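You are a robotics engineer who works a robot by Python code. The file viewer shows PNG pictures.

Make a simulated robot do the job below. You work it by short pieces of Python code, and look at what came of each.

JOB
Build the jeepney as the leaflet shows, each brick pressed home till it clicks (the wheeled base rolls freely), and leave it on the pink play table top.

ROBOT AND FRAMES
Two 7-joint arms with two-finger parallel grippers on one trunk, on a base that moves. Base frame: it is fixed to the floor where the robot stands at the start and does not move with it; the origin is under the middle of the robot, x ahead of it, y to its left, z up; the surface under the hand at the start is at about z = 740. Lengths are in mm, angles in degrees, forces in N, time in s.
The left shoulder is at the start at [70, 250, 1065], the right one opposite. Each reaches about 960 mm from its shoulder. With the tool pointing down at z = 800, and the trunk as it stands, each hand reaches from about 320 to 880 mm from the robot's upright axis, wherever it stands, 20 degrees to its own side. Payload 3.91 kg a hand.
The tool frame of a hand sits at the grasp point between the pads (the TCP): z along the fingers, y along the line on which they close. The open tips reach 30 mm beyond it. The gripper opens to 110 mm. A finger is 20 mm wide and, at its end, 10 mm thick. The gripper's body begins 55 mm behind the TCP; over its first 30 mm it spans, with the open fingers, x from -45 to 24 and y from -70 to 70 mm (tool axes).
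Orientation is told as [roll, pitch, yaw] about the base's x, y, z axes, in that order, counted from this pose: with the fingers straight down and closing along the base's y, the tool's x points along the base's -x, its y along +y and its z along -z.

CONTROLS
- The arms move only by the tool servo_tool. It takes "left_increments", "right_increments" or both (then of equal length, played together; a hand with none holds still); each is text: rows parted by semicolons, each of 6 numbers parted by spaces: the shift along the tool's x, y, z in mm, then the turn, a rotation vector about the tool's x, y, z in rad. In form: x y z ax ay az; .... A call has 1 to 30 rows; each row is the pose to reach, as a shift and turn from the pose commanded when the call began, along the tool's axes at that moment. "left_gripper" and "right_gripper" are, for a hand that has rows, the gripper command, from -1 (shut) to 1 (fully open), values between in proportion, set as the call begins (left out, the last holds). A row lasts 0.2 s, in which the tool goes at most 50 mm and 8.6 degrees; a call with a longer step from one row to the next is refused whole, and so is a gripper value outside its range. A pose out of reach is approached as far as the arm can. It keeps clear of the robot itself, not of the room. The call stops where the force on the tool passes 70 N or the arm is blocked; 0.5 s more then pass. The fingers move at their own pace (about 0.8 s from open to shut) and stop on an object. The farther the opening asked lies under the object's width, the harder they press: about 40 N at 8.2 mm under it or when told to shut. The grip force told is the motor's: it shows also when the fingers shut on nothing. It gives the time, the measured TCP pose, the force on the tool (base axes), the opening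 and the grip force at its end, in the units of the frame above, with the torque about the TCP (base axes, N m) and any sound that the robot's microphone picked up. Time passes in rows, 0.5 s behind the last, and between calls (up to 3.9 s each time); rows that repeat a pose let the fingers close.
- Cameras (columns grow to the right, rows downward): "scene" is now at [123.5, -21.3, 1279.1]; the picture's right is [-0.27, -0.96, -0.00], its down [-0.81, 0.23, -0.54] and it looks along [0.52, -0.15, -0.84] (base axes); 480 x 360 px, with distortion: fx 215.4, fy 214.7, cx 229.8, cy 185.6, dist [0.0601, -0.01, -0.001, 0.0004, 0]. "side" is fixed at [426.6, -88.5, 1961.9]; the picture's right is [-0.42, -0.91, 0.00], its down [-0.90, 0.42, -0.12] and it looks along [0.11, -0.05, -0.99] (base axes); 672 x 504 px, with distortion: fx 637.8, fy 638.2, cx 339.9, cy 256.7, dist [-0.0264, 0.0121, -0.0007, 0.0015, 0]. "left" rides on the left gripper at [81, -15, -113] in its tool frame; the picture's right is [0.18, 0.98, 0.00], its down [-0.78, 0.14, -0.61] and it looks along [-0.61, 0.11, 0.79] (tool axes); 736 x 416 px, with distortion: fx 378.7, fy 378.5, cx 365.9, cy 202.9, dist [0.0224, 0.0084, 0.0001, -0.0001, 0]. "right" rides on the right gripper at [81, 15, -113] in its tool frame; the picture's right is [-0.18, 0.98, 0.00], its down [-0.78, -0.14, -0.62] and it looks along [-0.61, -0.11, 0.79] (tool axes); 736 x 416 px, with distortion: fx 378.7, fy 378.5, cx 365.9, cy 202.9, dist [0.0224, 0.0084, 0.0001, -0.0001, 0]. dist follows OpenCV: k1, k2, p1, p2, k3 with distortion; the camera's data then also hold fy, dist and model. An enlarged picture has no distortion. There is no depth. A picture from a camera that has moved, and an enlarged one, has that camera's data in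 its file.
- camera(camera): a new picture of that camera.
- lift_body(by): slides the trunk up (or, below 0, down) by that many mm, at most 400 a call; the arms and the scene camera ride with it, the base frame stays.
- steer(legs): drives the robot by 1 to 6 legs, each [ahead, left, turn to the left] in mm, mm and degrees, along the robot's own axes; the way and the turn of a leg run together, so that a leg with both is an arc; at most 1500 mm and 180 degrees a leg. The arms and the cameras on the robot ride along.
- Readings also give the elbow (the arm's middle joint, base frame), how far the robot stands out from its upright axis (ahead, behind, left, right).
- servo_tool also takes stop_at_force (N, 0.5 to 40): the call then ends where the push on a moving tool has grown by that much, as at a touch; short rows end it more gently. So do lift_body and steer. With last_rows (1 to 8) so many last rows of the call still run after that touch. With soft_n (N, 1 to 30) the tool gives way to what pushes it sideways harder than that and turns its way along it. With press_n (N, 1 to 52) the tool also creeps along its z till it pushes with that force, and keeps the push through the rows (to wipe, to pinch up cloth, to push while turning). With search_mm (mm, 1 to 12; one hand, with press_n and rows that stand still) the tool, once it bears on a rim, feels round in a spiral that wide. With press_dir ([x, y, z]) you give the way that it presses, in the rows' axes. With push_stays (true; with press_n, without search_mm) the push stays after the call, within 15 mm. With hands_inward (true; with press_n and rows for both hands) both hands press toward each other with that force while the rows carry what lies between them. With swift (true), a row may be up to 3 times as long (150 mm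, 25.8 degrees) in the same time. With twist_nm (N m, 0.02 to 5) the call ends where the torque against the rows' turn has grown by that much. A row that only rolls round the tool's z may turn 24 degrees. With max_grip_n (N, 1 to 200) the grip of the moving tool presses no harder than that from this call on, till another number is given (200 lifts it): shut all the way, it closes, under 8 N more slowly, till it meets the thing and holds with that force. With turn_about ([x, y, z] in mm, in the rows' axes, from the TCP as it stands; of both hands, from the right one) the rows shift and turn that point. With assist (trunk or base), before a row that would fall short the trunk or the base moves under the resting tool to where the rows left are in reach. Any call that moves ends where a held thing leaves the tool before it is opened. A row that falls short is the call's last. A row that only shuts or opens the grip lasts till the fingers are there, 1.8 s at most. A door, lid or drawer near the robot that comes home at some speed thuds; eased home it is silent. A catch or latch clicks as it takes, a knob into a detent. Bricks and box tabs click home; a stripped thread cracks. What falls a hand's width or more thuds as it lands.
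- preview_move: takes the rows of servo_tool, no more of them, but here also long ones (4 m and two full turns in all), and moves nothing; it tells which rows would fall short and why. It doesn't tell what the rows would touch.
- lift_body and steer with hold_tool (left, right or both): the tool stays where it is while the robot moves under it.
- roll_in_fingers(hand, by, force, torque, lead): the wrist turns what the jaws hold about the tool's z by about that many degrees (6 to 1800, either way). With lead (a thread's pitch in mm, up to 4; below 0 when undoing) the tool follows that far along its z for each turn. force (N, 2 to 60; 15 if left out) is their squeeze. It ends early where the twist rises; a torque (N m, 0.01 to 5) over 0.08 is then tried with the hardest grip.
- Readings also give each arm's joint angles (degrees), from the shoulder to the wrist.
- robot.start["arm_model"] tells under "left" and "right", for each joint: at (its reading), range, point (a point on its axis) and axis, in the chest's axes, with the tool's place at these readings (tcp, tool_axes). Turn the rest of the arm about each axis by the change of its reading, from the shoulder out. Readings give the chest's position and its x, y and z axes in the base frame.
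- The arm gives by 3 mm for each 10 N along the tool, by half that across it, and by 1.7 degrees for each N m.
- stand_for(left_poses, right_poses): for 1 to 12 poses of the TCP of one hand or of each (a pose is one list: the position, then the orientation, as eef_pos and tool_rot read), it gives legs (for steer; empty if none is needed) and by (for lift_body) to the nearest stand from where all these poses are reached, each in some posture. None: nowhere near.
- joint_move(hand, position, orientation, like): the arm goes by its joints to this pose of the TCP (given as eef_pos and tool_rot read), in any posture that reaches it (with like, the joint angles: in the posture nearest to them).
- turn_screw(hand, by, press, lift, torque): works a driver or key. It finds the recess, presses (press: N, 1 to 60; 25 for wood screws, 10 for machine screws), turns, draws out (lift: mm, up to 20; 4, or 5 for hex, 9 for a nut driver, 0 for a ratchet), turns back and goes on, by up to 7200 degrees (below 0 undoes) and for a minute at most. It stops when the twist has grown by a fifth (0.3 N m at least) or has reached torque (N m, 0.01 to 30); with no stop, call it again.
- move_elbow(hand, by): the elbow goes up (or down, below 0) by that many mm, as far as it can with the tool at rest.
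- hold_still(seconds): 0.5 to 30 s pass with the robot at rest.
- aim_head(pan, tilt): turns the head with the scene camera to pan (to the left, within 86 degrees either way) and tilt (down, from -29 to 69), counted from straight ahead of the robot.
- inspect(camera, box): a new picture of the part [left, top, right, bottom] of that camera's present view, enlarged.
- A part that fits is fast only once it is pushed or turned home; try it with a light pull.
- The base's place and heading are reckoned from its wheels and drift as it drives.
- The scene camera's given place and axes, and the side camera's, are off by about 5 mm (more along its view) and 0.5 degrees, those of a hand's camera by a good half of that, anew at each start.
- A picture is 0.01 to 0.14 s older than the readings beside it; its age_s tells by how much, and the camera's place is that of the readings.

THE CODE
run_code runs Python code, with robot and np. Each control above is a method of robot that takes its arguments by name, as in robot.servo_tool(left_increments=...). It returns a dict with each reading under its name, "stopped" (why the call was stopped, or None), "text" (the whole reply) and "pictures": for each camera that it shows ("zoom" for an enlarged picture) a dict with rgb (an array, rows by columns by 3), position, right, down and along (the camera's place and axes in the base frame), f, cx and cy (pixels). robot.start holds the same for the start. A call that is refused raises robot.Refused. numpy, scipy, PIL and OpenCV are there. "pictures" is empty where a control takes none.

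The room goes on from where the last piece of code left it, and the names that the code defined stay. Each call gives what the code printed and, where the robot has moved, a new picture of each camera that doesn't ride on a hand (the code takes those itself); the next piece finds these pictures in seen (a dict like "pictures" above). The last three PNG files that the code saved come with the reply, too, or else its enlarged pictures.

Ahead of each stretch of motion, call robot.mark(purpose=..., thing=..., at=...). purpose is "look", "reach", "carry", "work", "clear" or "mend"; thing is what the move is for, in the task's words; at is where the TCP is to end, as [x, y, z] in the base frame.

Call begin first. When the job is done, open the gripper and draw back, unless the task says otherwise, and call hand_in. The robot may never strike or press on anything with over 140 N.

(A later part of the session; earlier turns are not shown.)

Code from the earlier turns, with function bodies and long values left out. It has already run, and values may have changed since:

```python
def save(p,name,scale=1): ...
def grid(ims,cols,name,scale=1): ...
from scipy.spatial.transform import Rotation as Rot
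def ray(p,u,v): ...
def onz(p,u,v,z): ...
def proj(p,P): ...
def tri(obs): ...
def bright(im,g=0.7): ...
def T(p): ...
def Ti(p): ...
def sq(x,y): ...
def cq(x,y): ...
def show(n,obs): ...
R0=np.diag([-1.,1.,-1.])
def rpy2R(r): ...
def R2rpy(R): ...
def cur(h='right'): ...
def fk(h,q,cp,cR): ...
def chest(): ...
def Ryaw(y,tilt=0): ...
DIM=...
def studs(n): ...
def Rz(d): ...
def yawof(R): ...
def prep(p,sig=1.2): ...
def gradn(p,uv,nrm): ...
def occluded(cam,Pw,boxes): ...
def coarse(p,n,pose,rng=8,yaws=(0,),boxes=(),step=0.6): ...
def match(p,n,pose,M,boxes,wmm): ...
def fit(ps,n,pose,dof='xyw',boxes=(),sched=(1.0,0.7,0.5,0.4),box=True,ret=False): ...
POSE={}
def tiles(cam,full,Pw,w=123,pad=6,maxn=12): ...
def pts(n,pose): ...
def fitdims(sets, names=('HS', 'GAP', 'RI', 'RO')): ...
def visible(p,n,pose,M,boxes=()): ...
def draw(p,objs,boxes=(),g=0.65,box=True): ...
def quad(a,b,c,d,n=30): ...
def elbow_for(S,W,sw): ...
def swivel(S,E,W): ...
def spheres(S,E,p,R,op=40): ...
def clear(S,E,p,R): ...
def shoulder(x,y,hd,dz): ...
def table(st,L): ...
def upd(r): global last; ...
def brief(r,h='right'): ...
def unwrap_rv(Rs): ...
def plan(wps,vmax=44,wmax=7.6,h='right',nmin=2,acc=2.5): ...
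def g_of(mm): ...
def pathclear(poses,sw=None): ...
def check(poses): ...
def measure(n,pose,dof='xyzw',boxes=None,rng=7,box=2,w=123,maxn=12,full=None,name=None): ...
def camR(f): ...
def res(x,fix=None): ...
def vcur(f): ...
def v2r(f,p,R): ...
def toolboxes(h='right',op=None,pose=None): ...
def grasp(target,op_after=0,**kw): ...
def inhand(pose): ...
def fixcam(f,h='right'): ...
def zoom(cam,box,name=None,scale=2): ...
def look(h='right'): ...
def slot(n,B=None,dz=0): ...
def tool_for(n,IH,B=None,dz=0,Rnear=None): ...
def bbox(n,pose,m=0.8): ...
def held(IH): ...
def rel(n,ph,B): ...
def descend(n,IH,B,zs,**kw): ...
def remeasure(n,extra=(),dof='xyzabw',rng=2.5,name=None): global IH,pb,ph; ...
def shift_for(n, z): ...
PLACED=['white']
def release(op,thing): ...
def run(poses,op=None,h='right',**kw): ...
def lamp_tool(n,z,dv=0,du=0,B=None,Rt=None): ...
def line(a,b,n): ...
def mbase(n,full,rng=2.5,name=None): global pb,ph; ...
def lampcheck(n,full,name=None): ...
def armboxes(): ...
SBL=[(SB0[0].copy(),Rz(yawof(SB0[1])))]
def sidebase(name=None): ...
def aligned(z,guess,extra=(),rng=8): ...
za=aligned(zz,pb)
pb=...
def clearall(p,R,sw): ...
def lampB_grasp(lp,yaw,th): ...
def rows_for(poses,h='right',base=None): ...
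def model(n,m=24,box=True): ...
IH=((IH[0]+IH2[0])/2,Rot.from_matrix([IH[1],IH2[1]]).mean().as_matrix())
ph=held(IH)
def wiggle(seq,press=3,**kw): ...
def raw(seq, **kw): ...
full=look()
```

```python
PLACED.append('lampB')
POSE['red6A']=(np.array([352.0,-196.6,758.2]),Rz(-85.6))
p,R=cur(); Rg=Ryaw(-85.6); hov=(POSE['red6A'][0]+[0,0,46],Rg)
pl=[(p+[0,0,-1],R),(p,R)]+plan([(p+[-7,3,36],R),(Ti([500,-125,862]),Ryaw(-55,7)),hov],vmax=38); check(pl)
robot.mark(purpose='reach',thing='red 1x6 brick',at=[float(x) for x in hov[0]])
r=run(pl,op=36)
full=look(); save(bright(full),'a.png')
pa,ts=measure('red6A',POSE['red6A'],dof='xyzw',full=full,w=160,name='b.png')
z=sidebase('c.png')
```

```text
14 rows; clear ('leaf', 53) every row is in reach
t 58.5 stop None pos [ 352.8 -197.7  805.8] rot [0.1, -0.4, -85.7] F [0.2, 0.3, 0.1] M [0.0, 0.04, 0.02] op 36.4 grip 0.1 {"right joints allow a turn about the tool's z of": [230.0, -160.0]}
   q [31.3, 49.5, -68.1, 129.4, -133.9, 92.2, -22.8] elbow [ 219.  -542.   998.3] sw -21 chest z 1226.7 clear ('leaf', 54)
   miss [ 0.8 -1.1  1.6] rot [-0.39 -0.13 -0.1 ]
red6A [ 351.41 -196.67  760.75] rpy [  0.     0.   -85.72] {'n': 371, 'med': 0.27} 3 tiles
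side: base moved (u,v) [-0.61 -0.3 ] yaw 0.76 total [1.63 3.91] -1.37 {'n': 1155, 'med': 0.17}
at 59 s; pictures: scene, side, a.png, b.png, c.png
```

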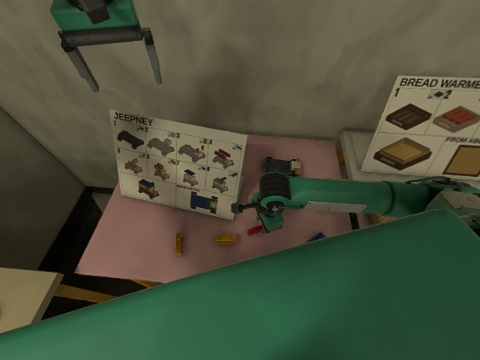

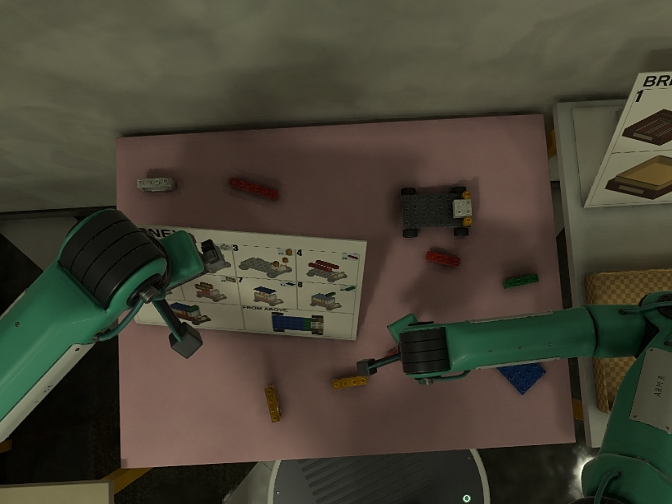

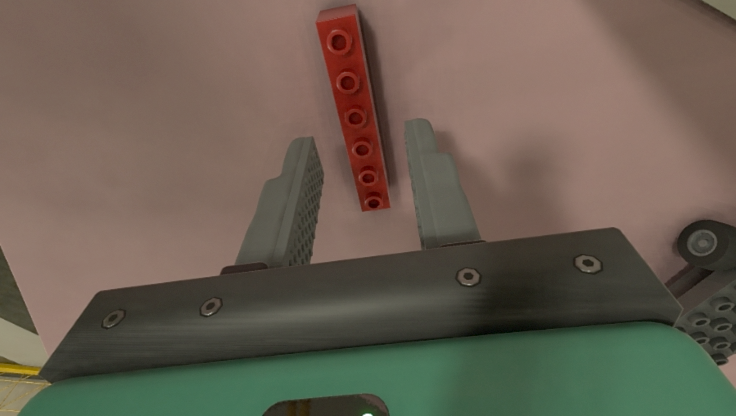

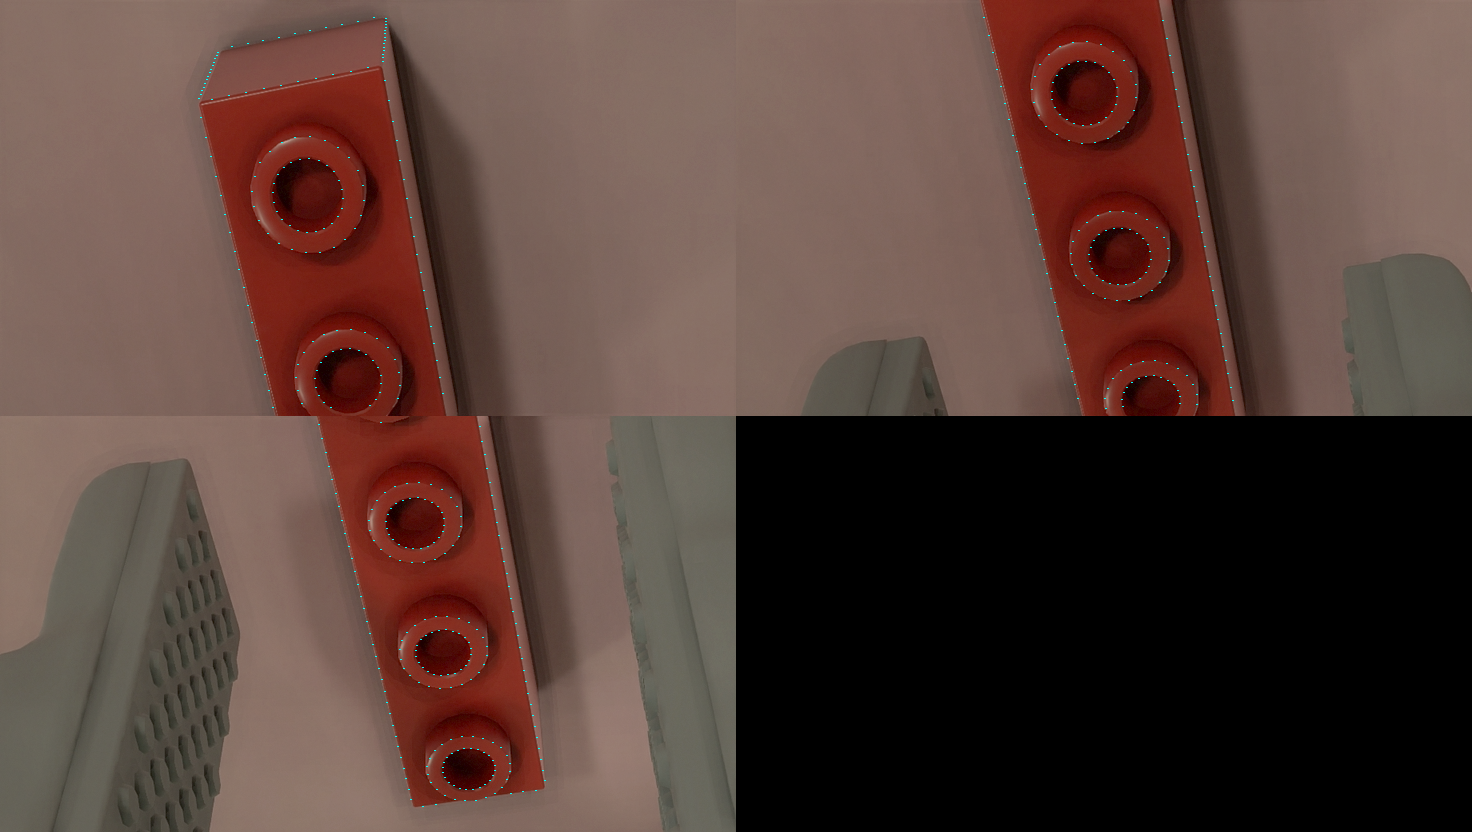

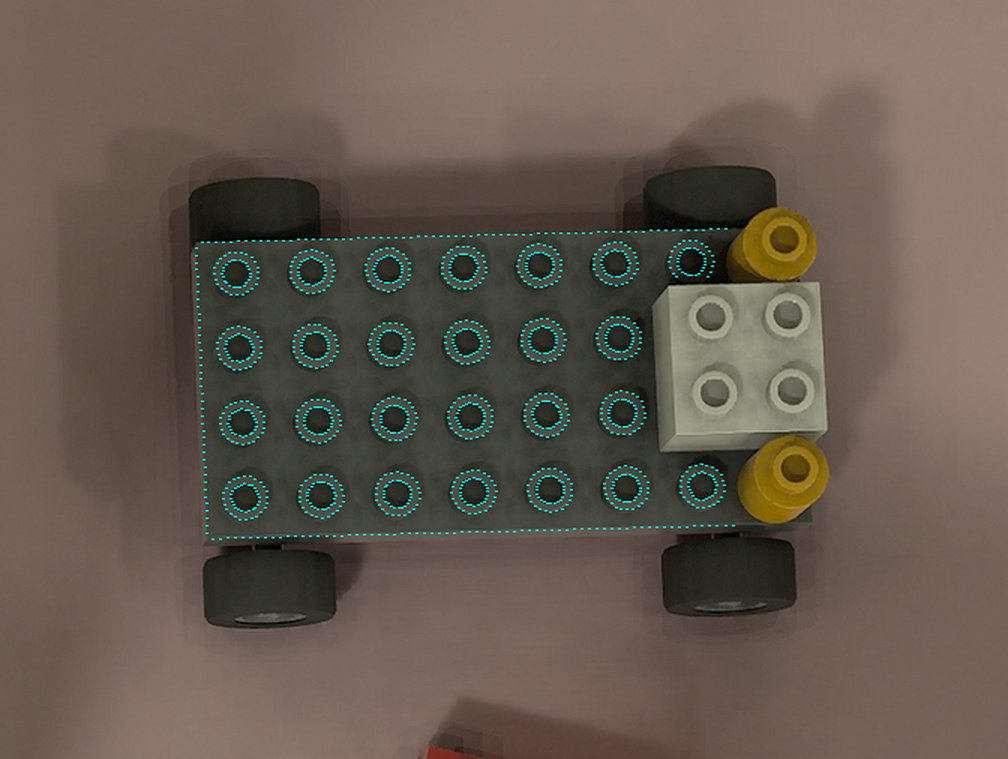

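```python
def pick(n,pa,Rg,tipz,thing,dx=0):
    global IH,ph
    tg=(pa[0]+[0,0,30+tipz-DIM[n][2]]+dx*Rg[:,0],Rg)
    robot.mark(purpose='reach',thing=thing,at=[float(x) for x in tg[0]])
    r=grasp(tg); full=look(); save(bright(full),'a.png')
    ph,ts=measure(n,pa,dof='xyzabw',rng=3,full=full,name='b.png'); IH=inhand(ph)
    print('in hand',IH[0],Rot.from_matrix(R0@IH[1]).as_euler('xyz',degrees=True),'tips above bottom %.1f'%(IH[0][2]+DIM[n][2]-30))
def base_from_side():
    q=SBL[-1]; return (q[0]+SOFF,Rz(yawof(q[1])+SYAW))
SOFF=np.array([-2.5,-0.7,1.2]); SYAW=-0.25
print(base_from_side()[0],yawof(base_from_side()[1]),POSE['base'][0])
POSE['base']=base_from_side()
pick('red6A',pa,Ryaw(yawof(pa[1])),7.5,'red 1x6 brick')
def hover_for(n,z,Rnear,dv=0,du=0):
    B=POSE['base']; p,R=tool_for(n,IH,B,z,Rnear); return p+dv*B[1][:,1]+du*B[1][:,0],R
h1=hover_for('red6A',38,Ryaw(-113),1.2,-1); h2=hover_for('red6A',8,Ryaw(-113),1.2,-0.5); print(h2[0],R2rpy(h2[1]))
p,R=cur()
pl=plan([(p+[3,-3,42],R),(Ti([520,-105,855]),Ryaw(-102)),h1],vmax=40)+line(h1,h2,4); check(pl); print(np.array([T(x[0]+x[1]@IH[0])-[0,0,19.2] for x in pl]))
```

```text
[ 562.88 -354.62  772.3 ] -113.67736347385447 [ 562.3  -354.32  772.53]
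t 59.6 stop None pos [ 352.2 -195.1  777.6] rot [-0.3, 0.4, -85.6] F [-0.3, 0.4, -0.7] M [-0.01, 0.0, 0.01] op 36.4 grip 0.0 {"right joints allow a turn about the tool's z of": [230.0, -180.0]}
   q [29.5, 49.1, -69.3, 126.3, -135.9, 88.7, -24.0] elbow [ 210.1 -541.7  991. ] sw -21 chest z 1226.7 clear ('leaf', 46)
   miss [ 0.79  1.57 -1.45] rot [0.38 0.33 0.12]
t 60.1 stop None pos [ 352.1 -195.1  777.5] rot [-0.4, 0.4, -85.6] F [0.5, 0.5, 0.2] M [-0.02, 0.01, 0.02] op 14.5 grip 39.9 {'left_mean force': [0.01, -0.39, 0.24], 'right_mean force': [-0.19, 0.04, 0.23], "right joints allow a turn about the tool's z of": [230.0, -180.0]}
   q [29.5, 49.1, -69.3, 126.3, -135.9, 88.7, -24.1] elbow [ 210.1 -541.7  991. ] sw -21 chest z 1226.7 clear ('leaf', 46)
red6A [ 351.94 -195.51  759.58] rpy [  0.12  -0.42 -85.89] {'n': 344, 'med': 0.33} 4 tiles
in hand [-0.53 -0.07 17.92] [ 0.53 -0.82 -0.3 ] tips above bottom 7.1
[ 592.9  -349.47  817.42] [  -0.52    0.82 -113.39]
15 rows; clear ('leaf', 30) every row is in reach
[[ 399.64  -50.94  751.74]
 [ 402.26  -52.07  778.07]
 [ 426.98  -65.56  800.54]
 [ 459.37  -82.5   810.42]
 [ 493.57  -97.66  816.22]
 [ 530.03 -107.22  817.88]
 [ 567.58 -111.56  817.64]
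 [ 605.35 -112.63  816.6 ]
 [ 642.99 -110.19  814.27]
 [ 669.03 -106.29  811.68]
 [ 680.07 -104.06  810.3 ]
 [ 680.06 -104.13  805.91]
 [ 680.06 -104.31  795.3 ]
 [ 680.05 -104.49  784.7 ]
 [ 680.05 -104.56  780.3 ]]
at 60 s; pictures: scene, side, a.png, b.png
```

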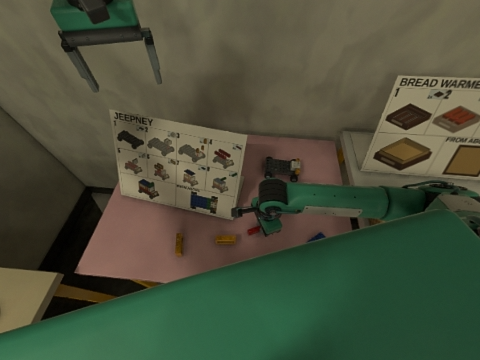

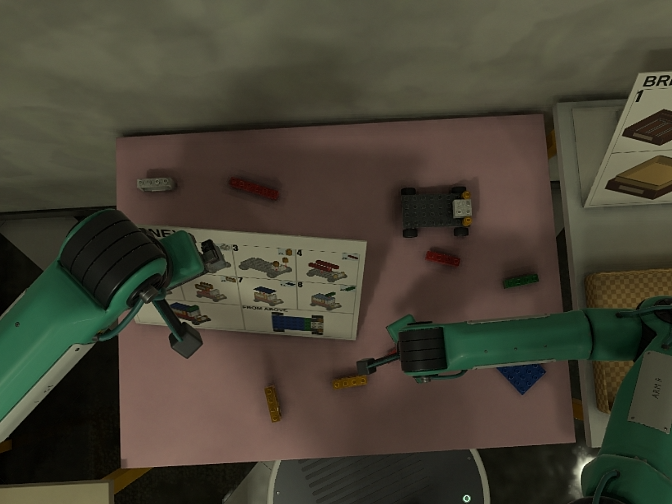

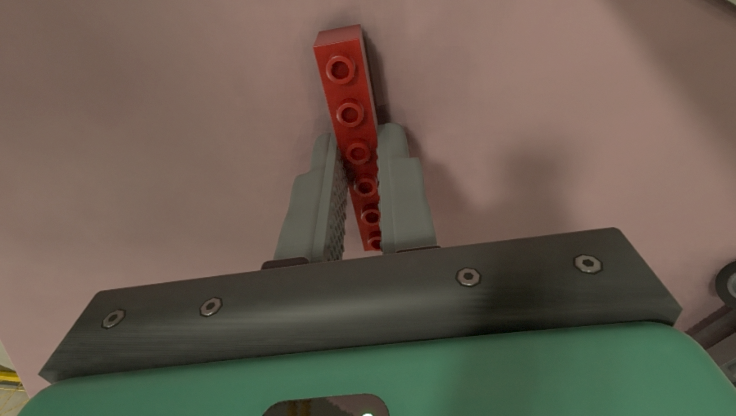

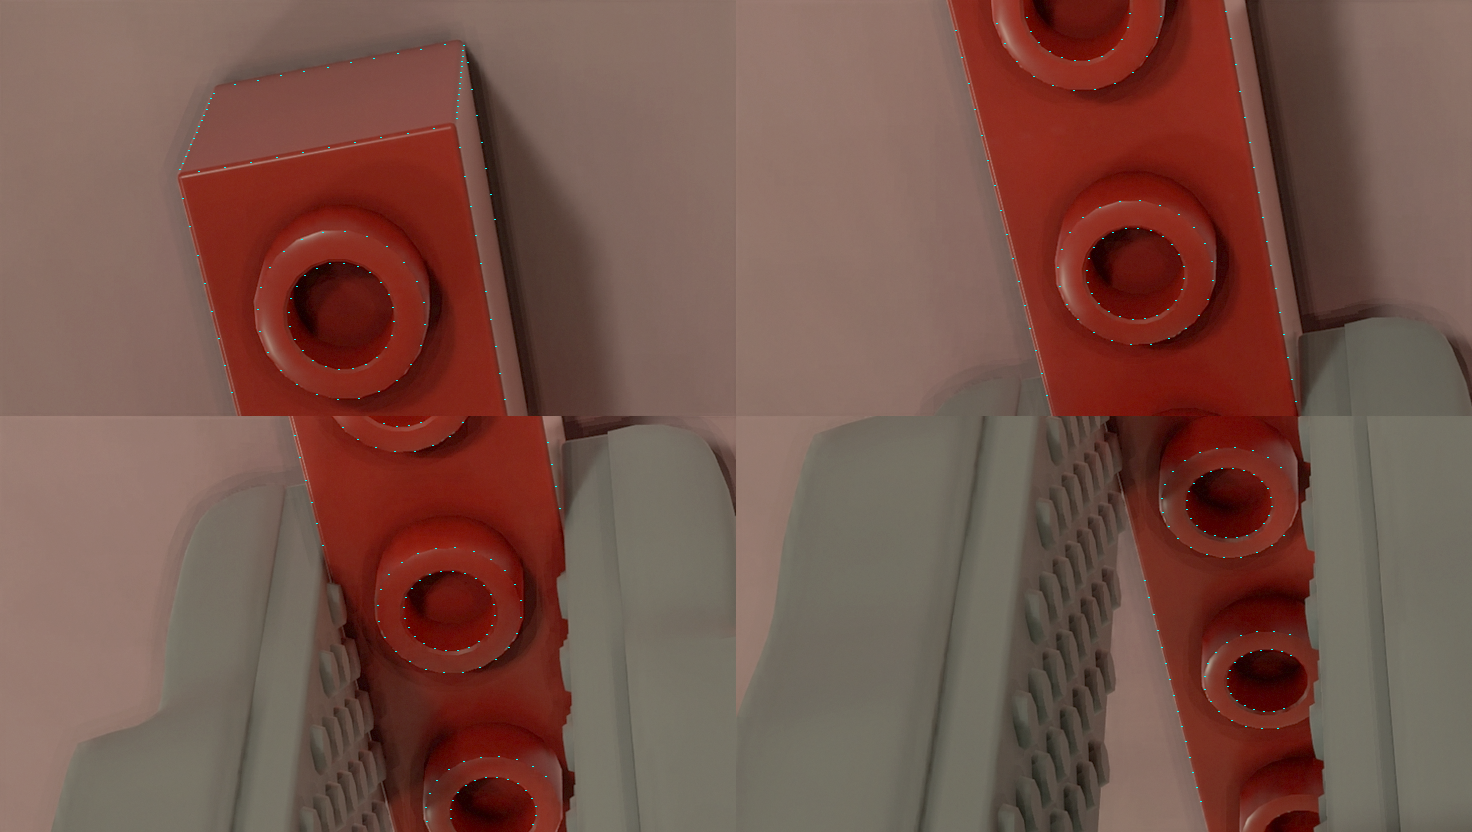

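```python
pl=plan([(p+[-2,-10,40],R),(Ti([520,-135,855]),Ryaw(-102)),h1],vmax=40)+line(h1,h2,4); print(len(pl),pathclear(pl))
robot.mark(purpose='carry',thing='red 1x6 brick',at=[float(x) for x in h2[0]])
r=run(pl)
def both(n,rng=3,name=None,w=160):
    global IH,ph,pb
    full=look(); save(bright(full),'a.png'); pl_=[bbox(k,slot(k)) for k in PLACED]
    ph,ts=measure(n,held(IH),dof='xyzabw',rng=0,full=full,boxes=pl_); print('in hand moved',inhand(ph)[0]-IH[0]); IH=inhand(ph)
    return mbase(n,full,rng,name)
both('red6A',4,'b.png')
```

```text
15 ('leaf', 51)
t 64.3 stop None pos [ 591.8 -351.3  818.4] rot [-0.1, 1.0, -113.3] F [0.8, -0.7, 0.0] M [-0.02, 0.0, 0.0] op 14.4 grip 40.1 {"right joints allow a turn about the tool's z of": [230.0, -140.0]}
   q [44.3, 49.3, -55.7, 90.8, -117.3, 86.4, -33.4] elbow [ 270.6 -543.9 1040.4] sw -17 chest z 1226.5 clear ('wall', 106)
   miss [-1.1  -1.83  0.98] rot [-0.   -0.46  0.08]
red6A [ 591.78 -351.26  800.85] rpy [   0.88    0.47 -113.56] {'n': 357, 'med': 0.39} 4 tiles
in hand moved [ 0.24  0.06 -0.37]
base [ 564.04 -354.07  771.56] rpy [   0.46   -0.09 -113.64] {'n': 1231, 'med': 0.18} 6 tiles
red6A bottom rel. to its place (u,v,z) [2.16 0.66 9.92] lean(u,v) deg [ 0.56 -0.42] yaw 0.08
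at 64 s; pictures: scene, side, a.png, b.png
```

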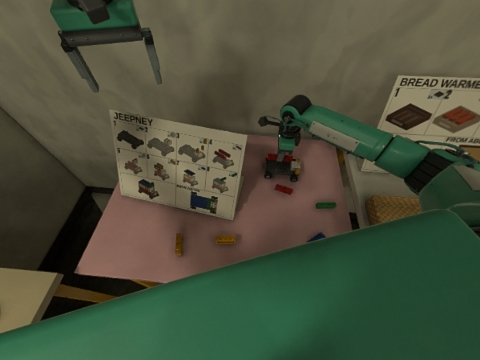

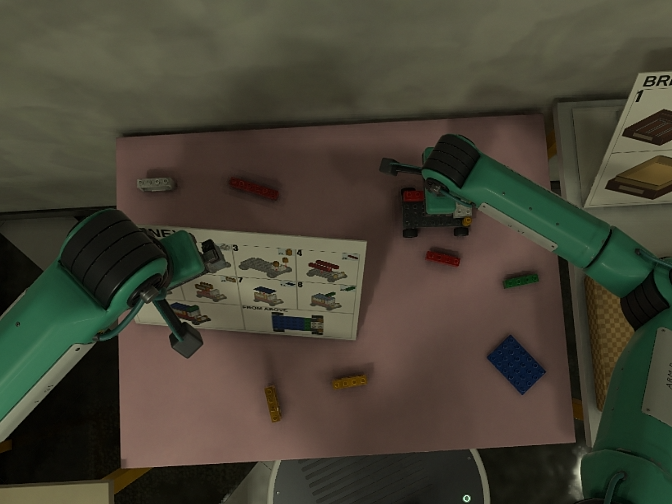

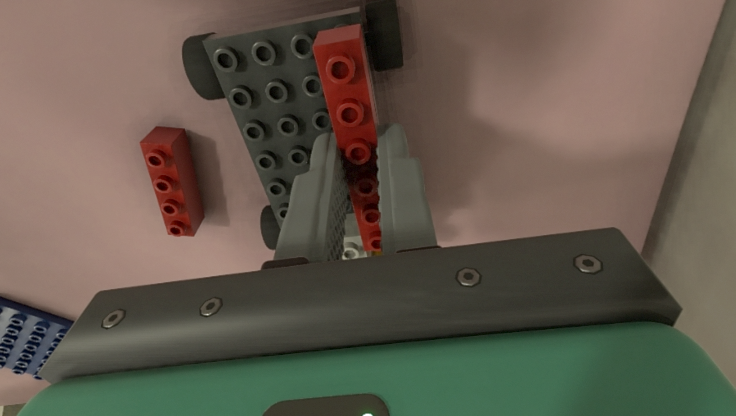

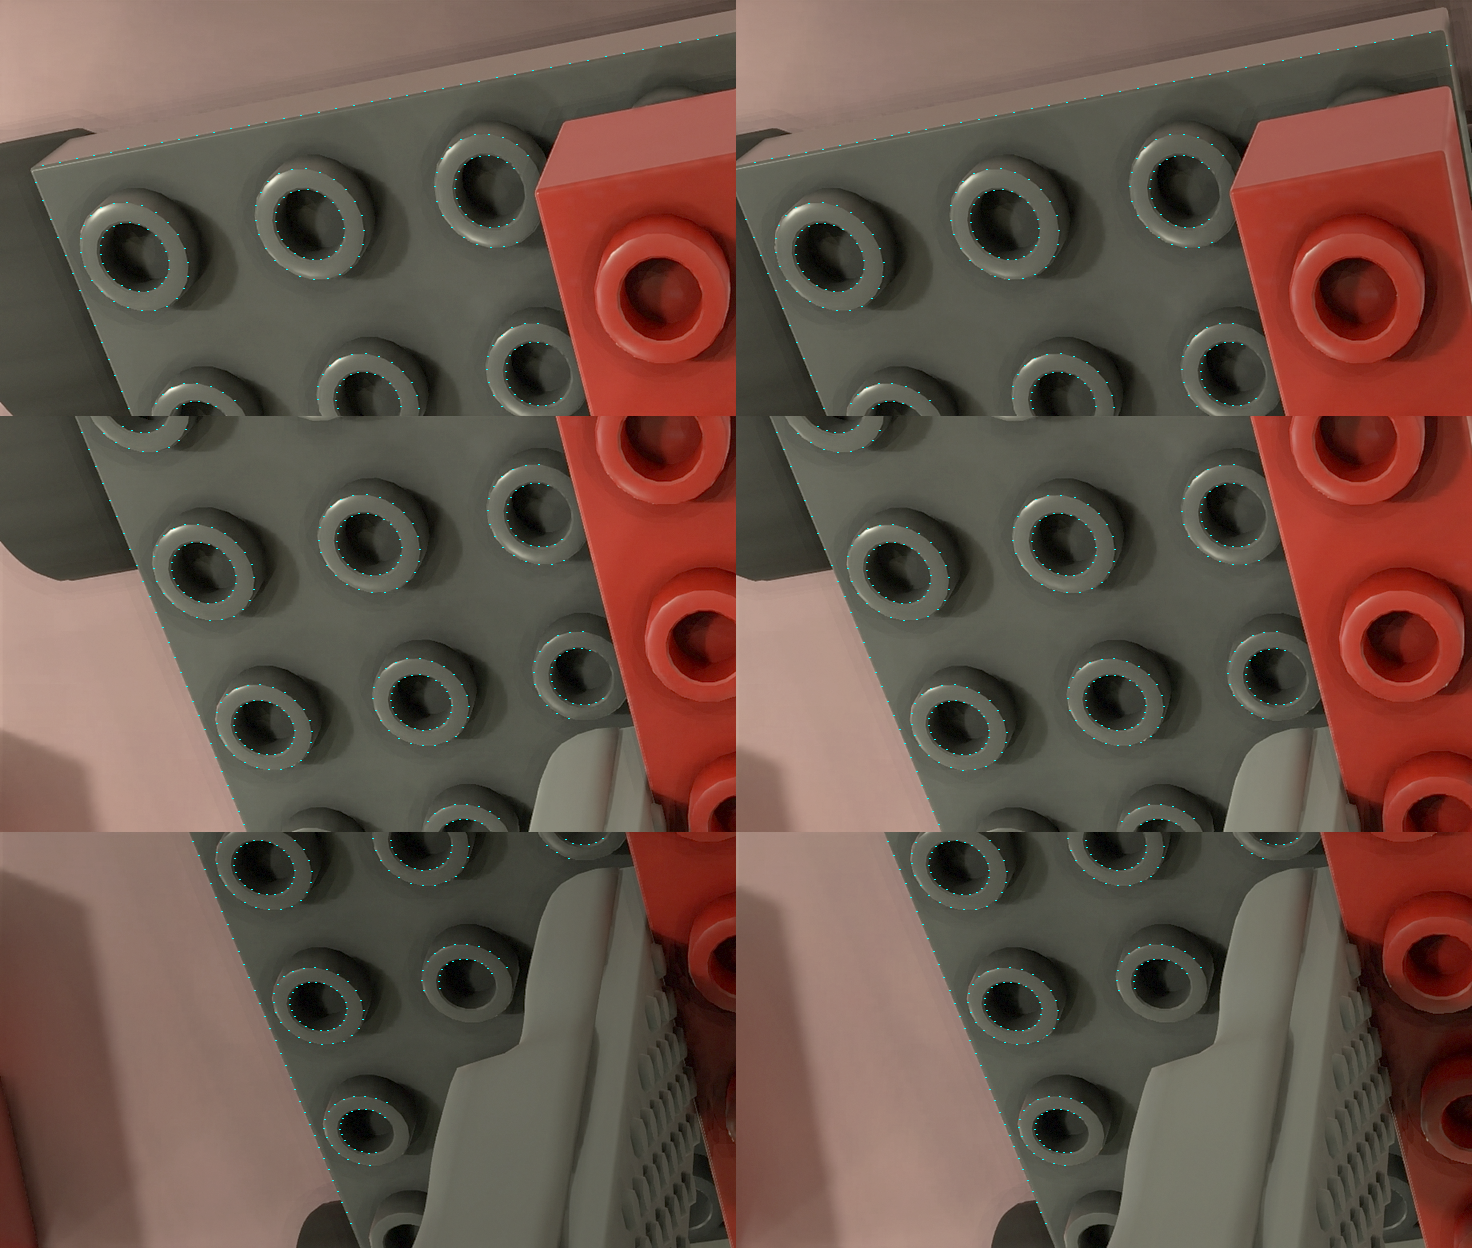

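```python
SCOFF=[np.array([2.4,-3.4,1.3])]
def scenecheck(n,name=None,dzc=20):
    global za
    f=robot.camera(camera='scene')['pictures']['scene']; c=proj(f,pb[0]+SCOFF[0]+[0,0,dzc])[0]
    zz=zoom('scene',[c[0]-40,c[1]-30,c[0]+40,c[1]+30])
    guess=(pb[0]+SCOFF[0],pb[1]); hb=bbox(n,(ph[0]+SCOFF[0],ph[1])) if n else None
    bx=armboxes()+[bbox(k,slot(k,guess)) for k in PLACED]+([hb] if n else [])
    q=coarse(zz,'base',guess,6,boxes=bx); q,info=fit([zz],'base',q,'xyzw',bx,box=2); q,info=fit([zz],'base',q,'xyzabw',bx,sched=(0.5,0.4),box=2)
    Rm=pb[1]@q[1].T; za=dict(zz); za['position']=Rm@(np.array(zz['position'])-q[0])+pb[0]
    for k in('right','down','along'): za[k]=Rm@np.array(zz[k])
    bx=armboxes()+[bbox(k,slot(k)) for k in PLACED]
    if n:
        q1,inf=fit([za],n,ph,'xy',bx,box=2); print('scene cam: brick minus hand-cam estimate (u,v)',(pb[1].T@(q1[0]-ph[0]))[:2],inf,'base',info,q[0]-pb[0])
    for k in PLACED:
        try:
            w_,inf=fit([za],k,slot(k),'xy',armboxes()+[bbox(j,slot(j)) for j in PLACED if j!=k]+([bbox(n,ph)] if n else []),box=2); print('   ',k,(pb[1].T@(w_[0]-slot(k)[0]))[:2],inf)
        except Exception as e: pass
    if name: save(draw(za,([(n,q1)] if n else [])+[('base',pb)],bx,box=2)[60:300,80:400],name,4)
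scenecheck('red6A','a.png')
```

```text
scene cam: brick minus hand-cam estimate (u,v) [-0.1   0.42] {'n': 138, 'med': 0.18} base {'n': 727, 'med': 0.25} [ 2.25 -4.16  1.  ]
    white [0.13 0.13] {'n': 178, 'med': 0.2}
    lampA [-0.26  0.02] {'n': 47, 'med': 0.23}
    lampB [0.19 0.25] {'n': 201, 'med': 0.36}
at 64 s; pictures: a.png
```

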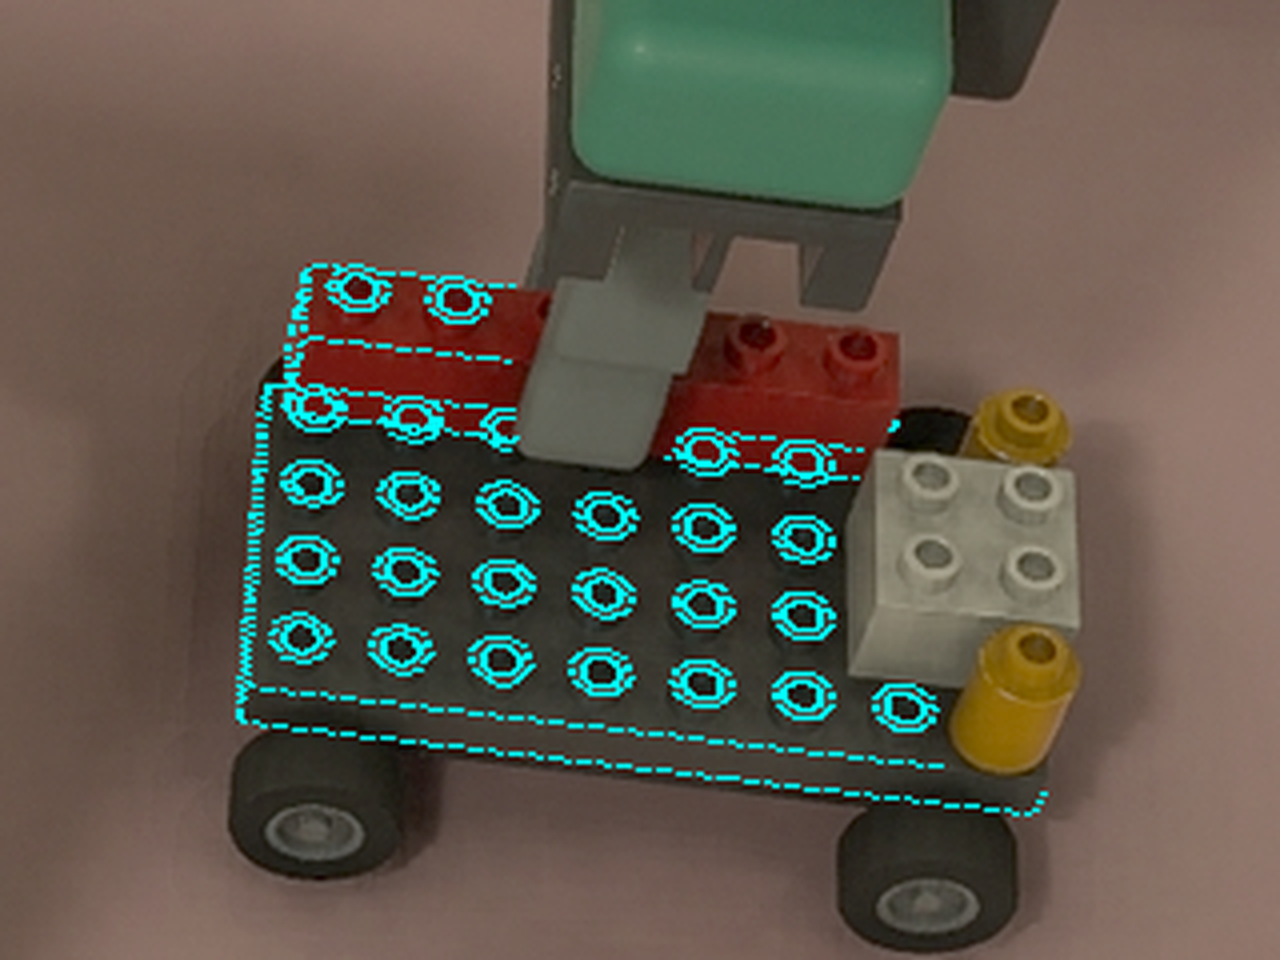

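```python
IH=(IH[0]+[0.12,0.02,-0.2],IH[1])
def goto_rel(n,z,dv=0,du=0,nrows=3):
    p,R=cur(); tg=tool_for(n,IH,pb,z,R); tg=(tg[0]+dv*pb[1][:,1]+du*pb[1][:,0],tg[1])
    r=run(line((p,R),tg,nrows)); full=look(); save(bright(full),'a.png'); return mbase(n,full)
d=goto_rel('red6A',5.0,0.5)
```

```text
t 65.2 stop None pos [ 593.  -349.3  812.3] rot [-0.8, 0.4, -113.9] F [-0.7, -0.5, -0.3] M [-0.01, 0.01, 0.02] op 14.4 grip 39.7 {"right joints allow a turn about the tool's z of": [230.0, -140.0]}
   q [44.4, 48.4, -56.1, 89.7, -117.6, 86.7, -33.0] elbow [ 272.  -537.3 1037.2] sw -17 chest z 1226.5 clear ('wall', 104)
   miss [ 0.12 -0.14 -0.98] rot [ 0.07  0.27 -0.51]
base [ 563.78 -355.04  771.22] rpy [   0.26   -0.09 -113.74] {'n': 1217, 'med': 0.2} 6 tiles
red6A bottom rel. to its place (u,v,z) [-0.93  0.29  4.46] lean(u,v) deg [-0.04  0.08] yaw -0.41
at 65 s; pictures: scene, side, a.png
```

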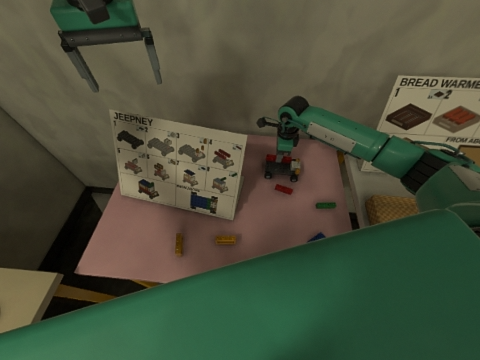

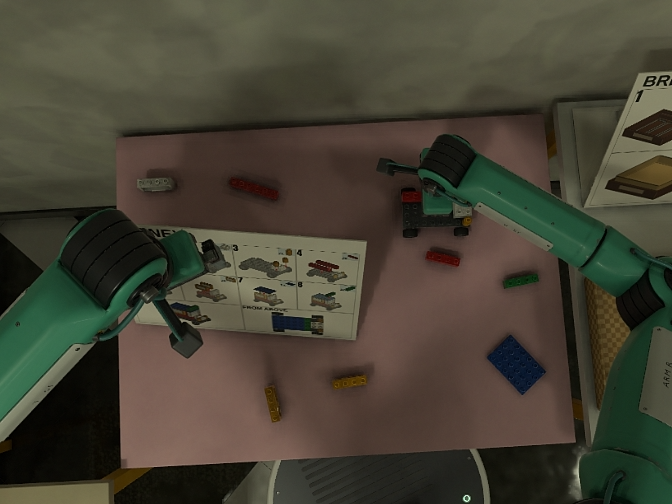

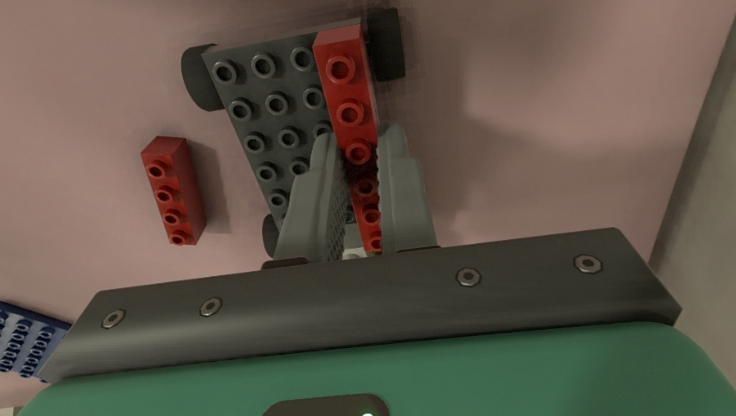

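```python
def nudge(n,du,dv,dz,dyaw=0):
    p,R=cur(); U=Rz(yawof(pb[1])); t=(p+U@np.array([du,dv,dz]),Rz(dyaw)@R)
    r=upd(robot.servo_tool(right_increments=rows_for([t,t],base=(p,R)))); brief(r)
    full=look(); save(bright(full),'a.png'); return mbase(n,full)
d=nudge('red6A',0.6,0,0.25,0.3)
```

```text
t 65.7 stop None pos [ 593.1 -349.6  812.1] rot [-0.8, 0.4, -113.3] F [0.0, 0.9, -0.1] M [-0.02, 0.0, -0.01] op 14.4 grip 40.3 {"right joints allow a turn about the tool's z of": [230.0, -140.0]}
   q [44.5, 48.4, -56.2, 89.7, -117.5, 86.7, -33.5] elbow [ 272.  -537.3 1037.2] sw -17 chest z 1226.5 clear ('wall', 104)
base [ 563.79 -355.15  771.22] rpy [   0.33   -0.11 -113.62] {'n': 1226, 'med': 0.2} 6 tiles
red6A bottom rel. to its place (u,v,z) [-0.73  0.49  4.23] lean(u,v) deg [-0.02  0.15] yaw 0.07
at 66 s; pictures: scene, side, a.png
```

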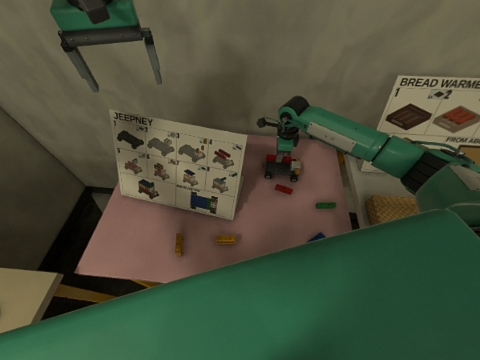

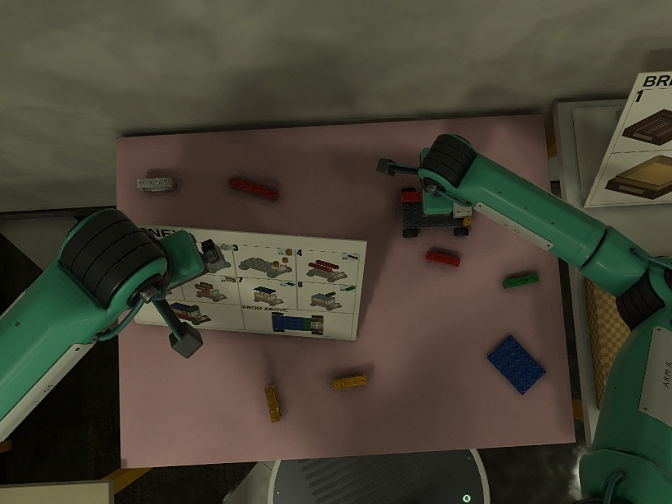

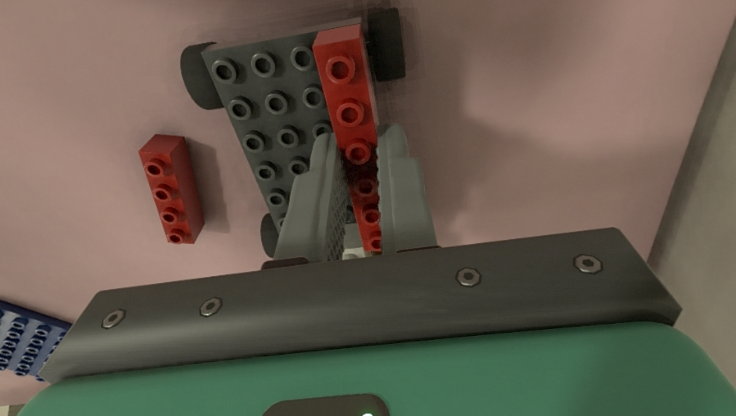

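```python
d=nudge('red6A',0.6,0,0.5,0)
```

```text
t 66.2 stop None pos [ 592.3 -349.2  813.5] rot [-0.8, 0.4, -113.3] F [-0.4, -0.1, 0.4] M [0.01, -0.01, 0.03] op 14.4 grip 40.0 {"right joints allow a turn about the tool's z of": [230.0, -140.0]}
   q [44.5, 48.5, -56.1, 89.7, -117.5, 86.8, -33.6] elbow [ 271.3 -538.4 1036.5] sw -18 chest z 1226.5 clear ('wall', 105)
base [ 563.02 -354.19  771.9 ] rpy [   0.33   -0.14 -113.62] {'n': 1186, 'med': 0.2} 6 tiles
red6A bottom rel. to its place (u,v,z) [-0.21  0.7   4.96] lean(u,v) deg [0.01 0.15] yaw 0.07
at 66 s; pictures: scene, side, a.png
```

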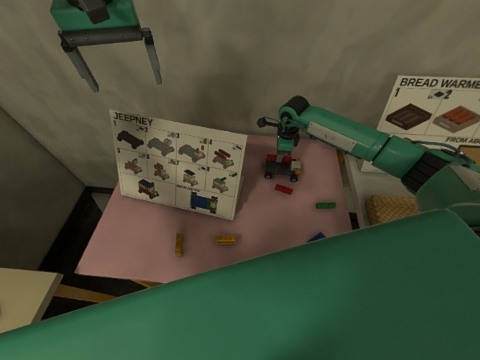

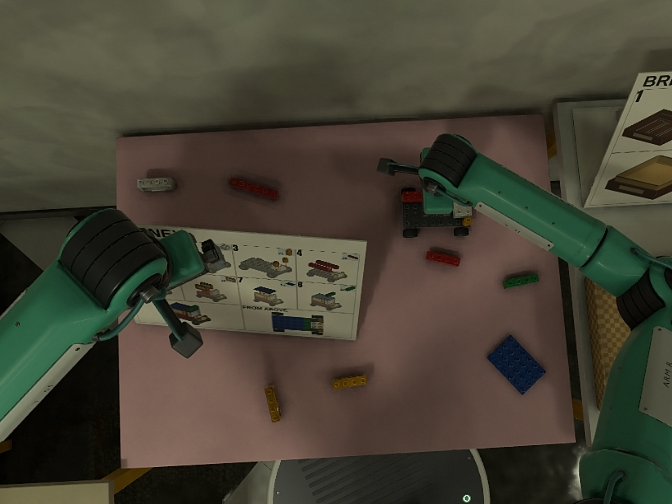

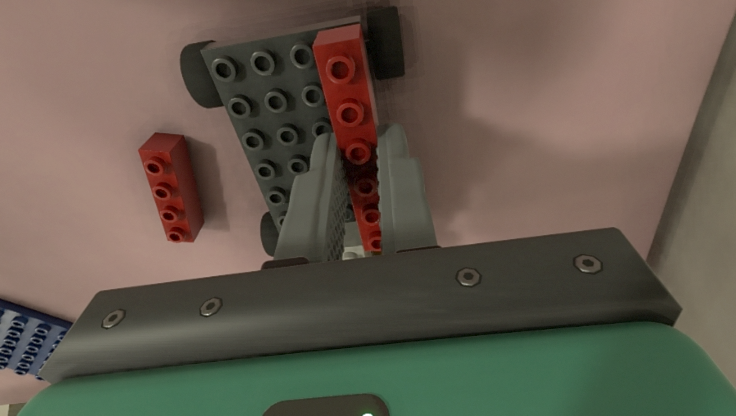

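```python
def press(n,thing,F,s=2.0):
    robot.mark(purpose='work',thing=thing,at=[float(x) for x in shift_for(n,0)[0]])
    r=upd(robot.servo_tool(right_increments='0 0 0 0 0 0; 0 0 0 0 0 0',press_n=F,search_mm=s)); brief(r); return r
r=press('red6A','red 1x6 brick',36)
d=both('red6A',5)
```

```text
t 83.2 stop None pos [ 593.5 -349.3  810.8] rot [-0.5, 0.5, -113.5] F [-2.1, 0.4, 9.0] M [0.04, 0.05, 0.22] op 14.4 grip 40.1 {'left_mean force': [-0.05, 0.0, 0.01], 'right_mean force': [-0.5, 0.28, 7.77], "right joints allow a turn about the tool's z of": [230.0, -140.0], 'the right tool went since the first touch': [0.1, -0.1, -1.8]}
   q [44.7, 48.5, -56.8, 89.4, -117.5, 85.9, -33.3] elbow [ 274.2 -538.8 1035.6] sw -17 chest z 1226.5 clear ('wall', 104)
red6A [ 593.3  -349.36  793.27] rpy [   0.05   -0.14 -113.64] {'n': 361, 'med': 0.4} 4 tiles
in hand moved [-0.13 -0.02  0.18]
base [ 564.9  -354.31  771.83] rpy [   0.36   -0.12 -113.54] {'n': 1186, 'med': 0.2} 6 tiles
red6A bottom rel. to its place (u,v,z) [0.17 0.09 2.12] lean(u,v) deg [-0.03  0.32] yaw -0.10
at 83 s; pictures: scene, side, a.png
```

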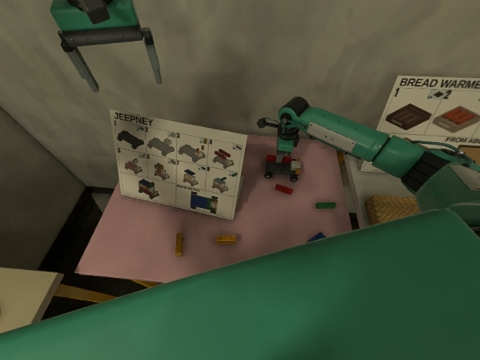

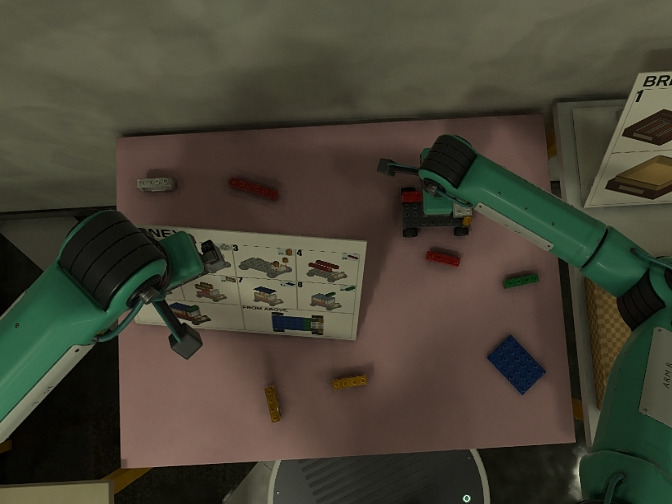

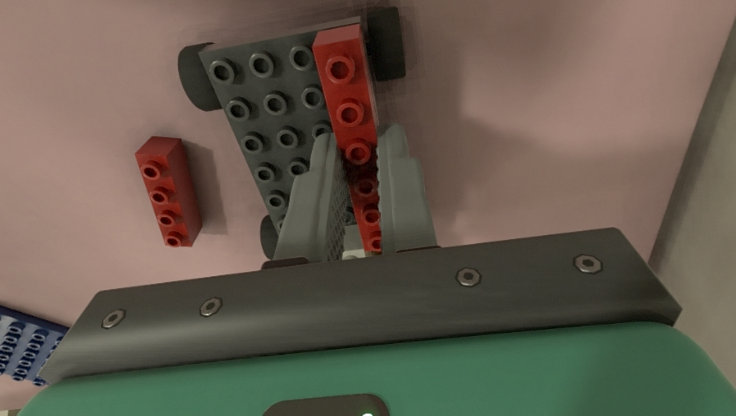

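```python
def home(F,n=5):
    p,R=cur(); r=upd(robot.servo_tool(right_increments='; '.join(['0 0 0 0 0 0']*n),press_n=F,press_dir=[float(x) for x in R.T@[0,0,-1]])); brief(r); return r
r=home(34)
d=both('red6A',3)
```

```text
t 84.3 stop None pos [ 594.2 -347.5  808.6] rot [-0.3, 0.3, -113.4] F [-5.5, 2.3, 34.5] M [-0.06, 0.21, 0.01] op 14.4 grip 39.9 {'left_mean force': [-0.3, -0.11, -0.09], 'right_mean force': [-3.65, 1.78, 24.52], "right joints allow a turn about the tool's z of": [230.0, -140.0], 'heard': 'click'}
   q [44.8, 47.9, -57.1, 88.3, -117.8, 85.7, -33.8] elbow [ 275.1 -536.5 1033.2] sw -18 chest z 1225.4 clear ('wall', 104)
red6A [ 593.97 -347.69  791.04] rpy [  -0.03   -0.27 -113.55] {'n': 343, 'med': 0.33} 4 tiles
in hand moved [-0.06 -0.04  0.04]
base [ 565.63 -352.64  772.  ] rpy [   0.41   -0.09 -113.49] {'n': 1184, 'med': 0.21} 6 tiles
red6A bottom rel. to its place (u,v,z) [ 0.24  0.01 -0.31] lean(u,v) deg [-0.18  0.43] yaw -0.06
at 84 s; pictures: scene, side, a.png
```

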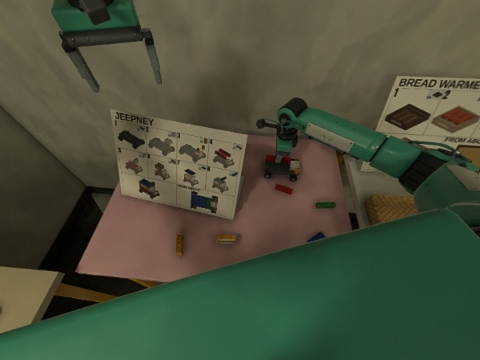

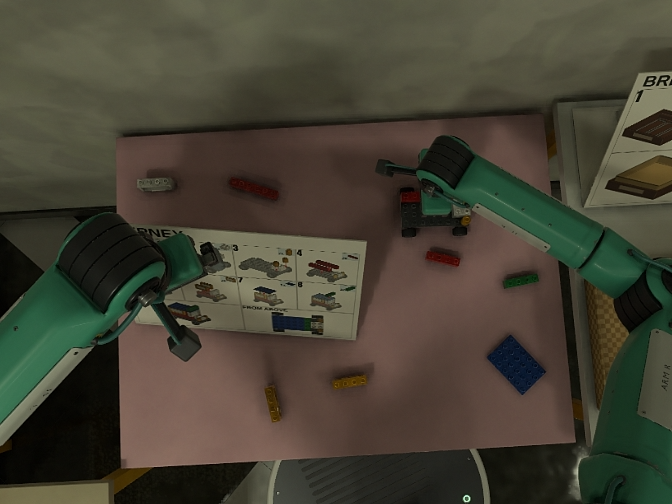

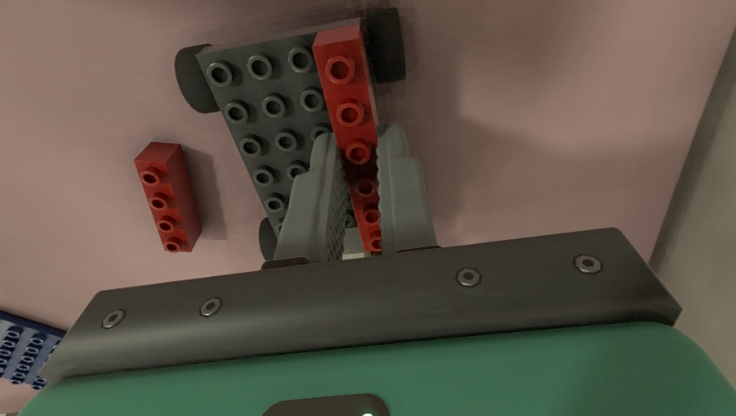

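```python
PLACED.append('red6A')
zl=zoom('scene',[0,225,180,360]); save(bright(zl,0.55),'a.png',2.5)
zs_=zoom('side',[100,420,300,504]); save(bright(zs_,0.55),'b.png',1.5)
print('leg foot',T(onz(*cq(410,868),0)),T(onz(*cq(388,880),0)),T(onz(*cq(415,880),0)))
```

```text
leg foot [280.48 474.62   0.  ] [255.2  510.46   0.  ] [260.53 458.67   0.  ]
at 84 s; pictures: a.png, b.png
```

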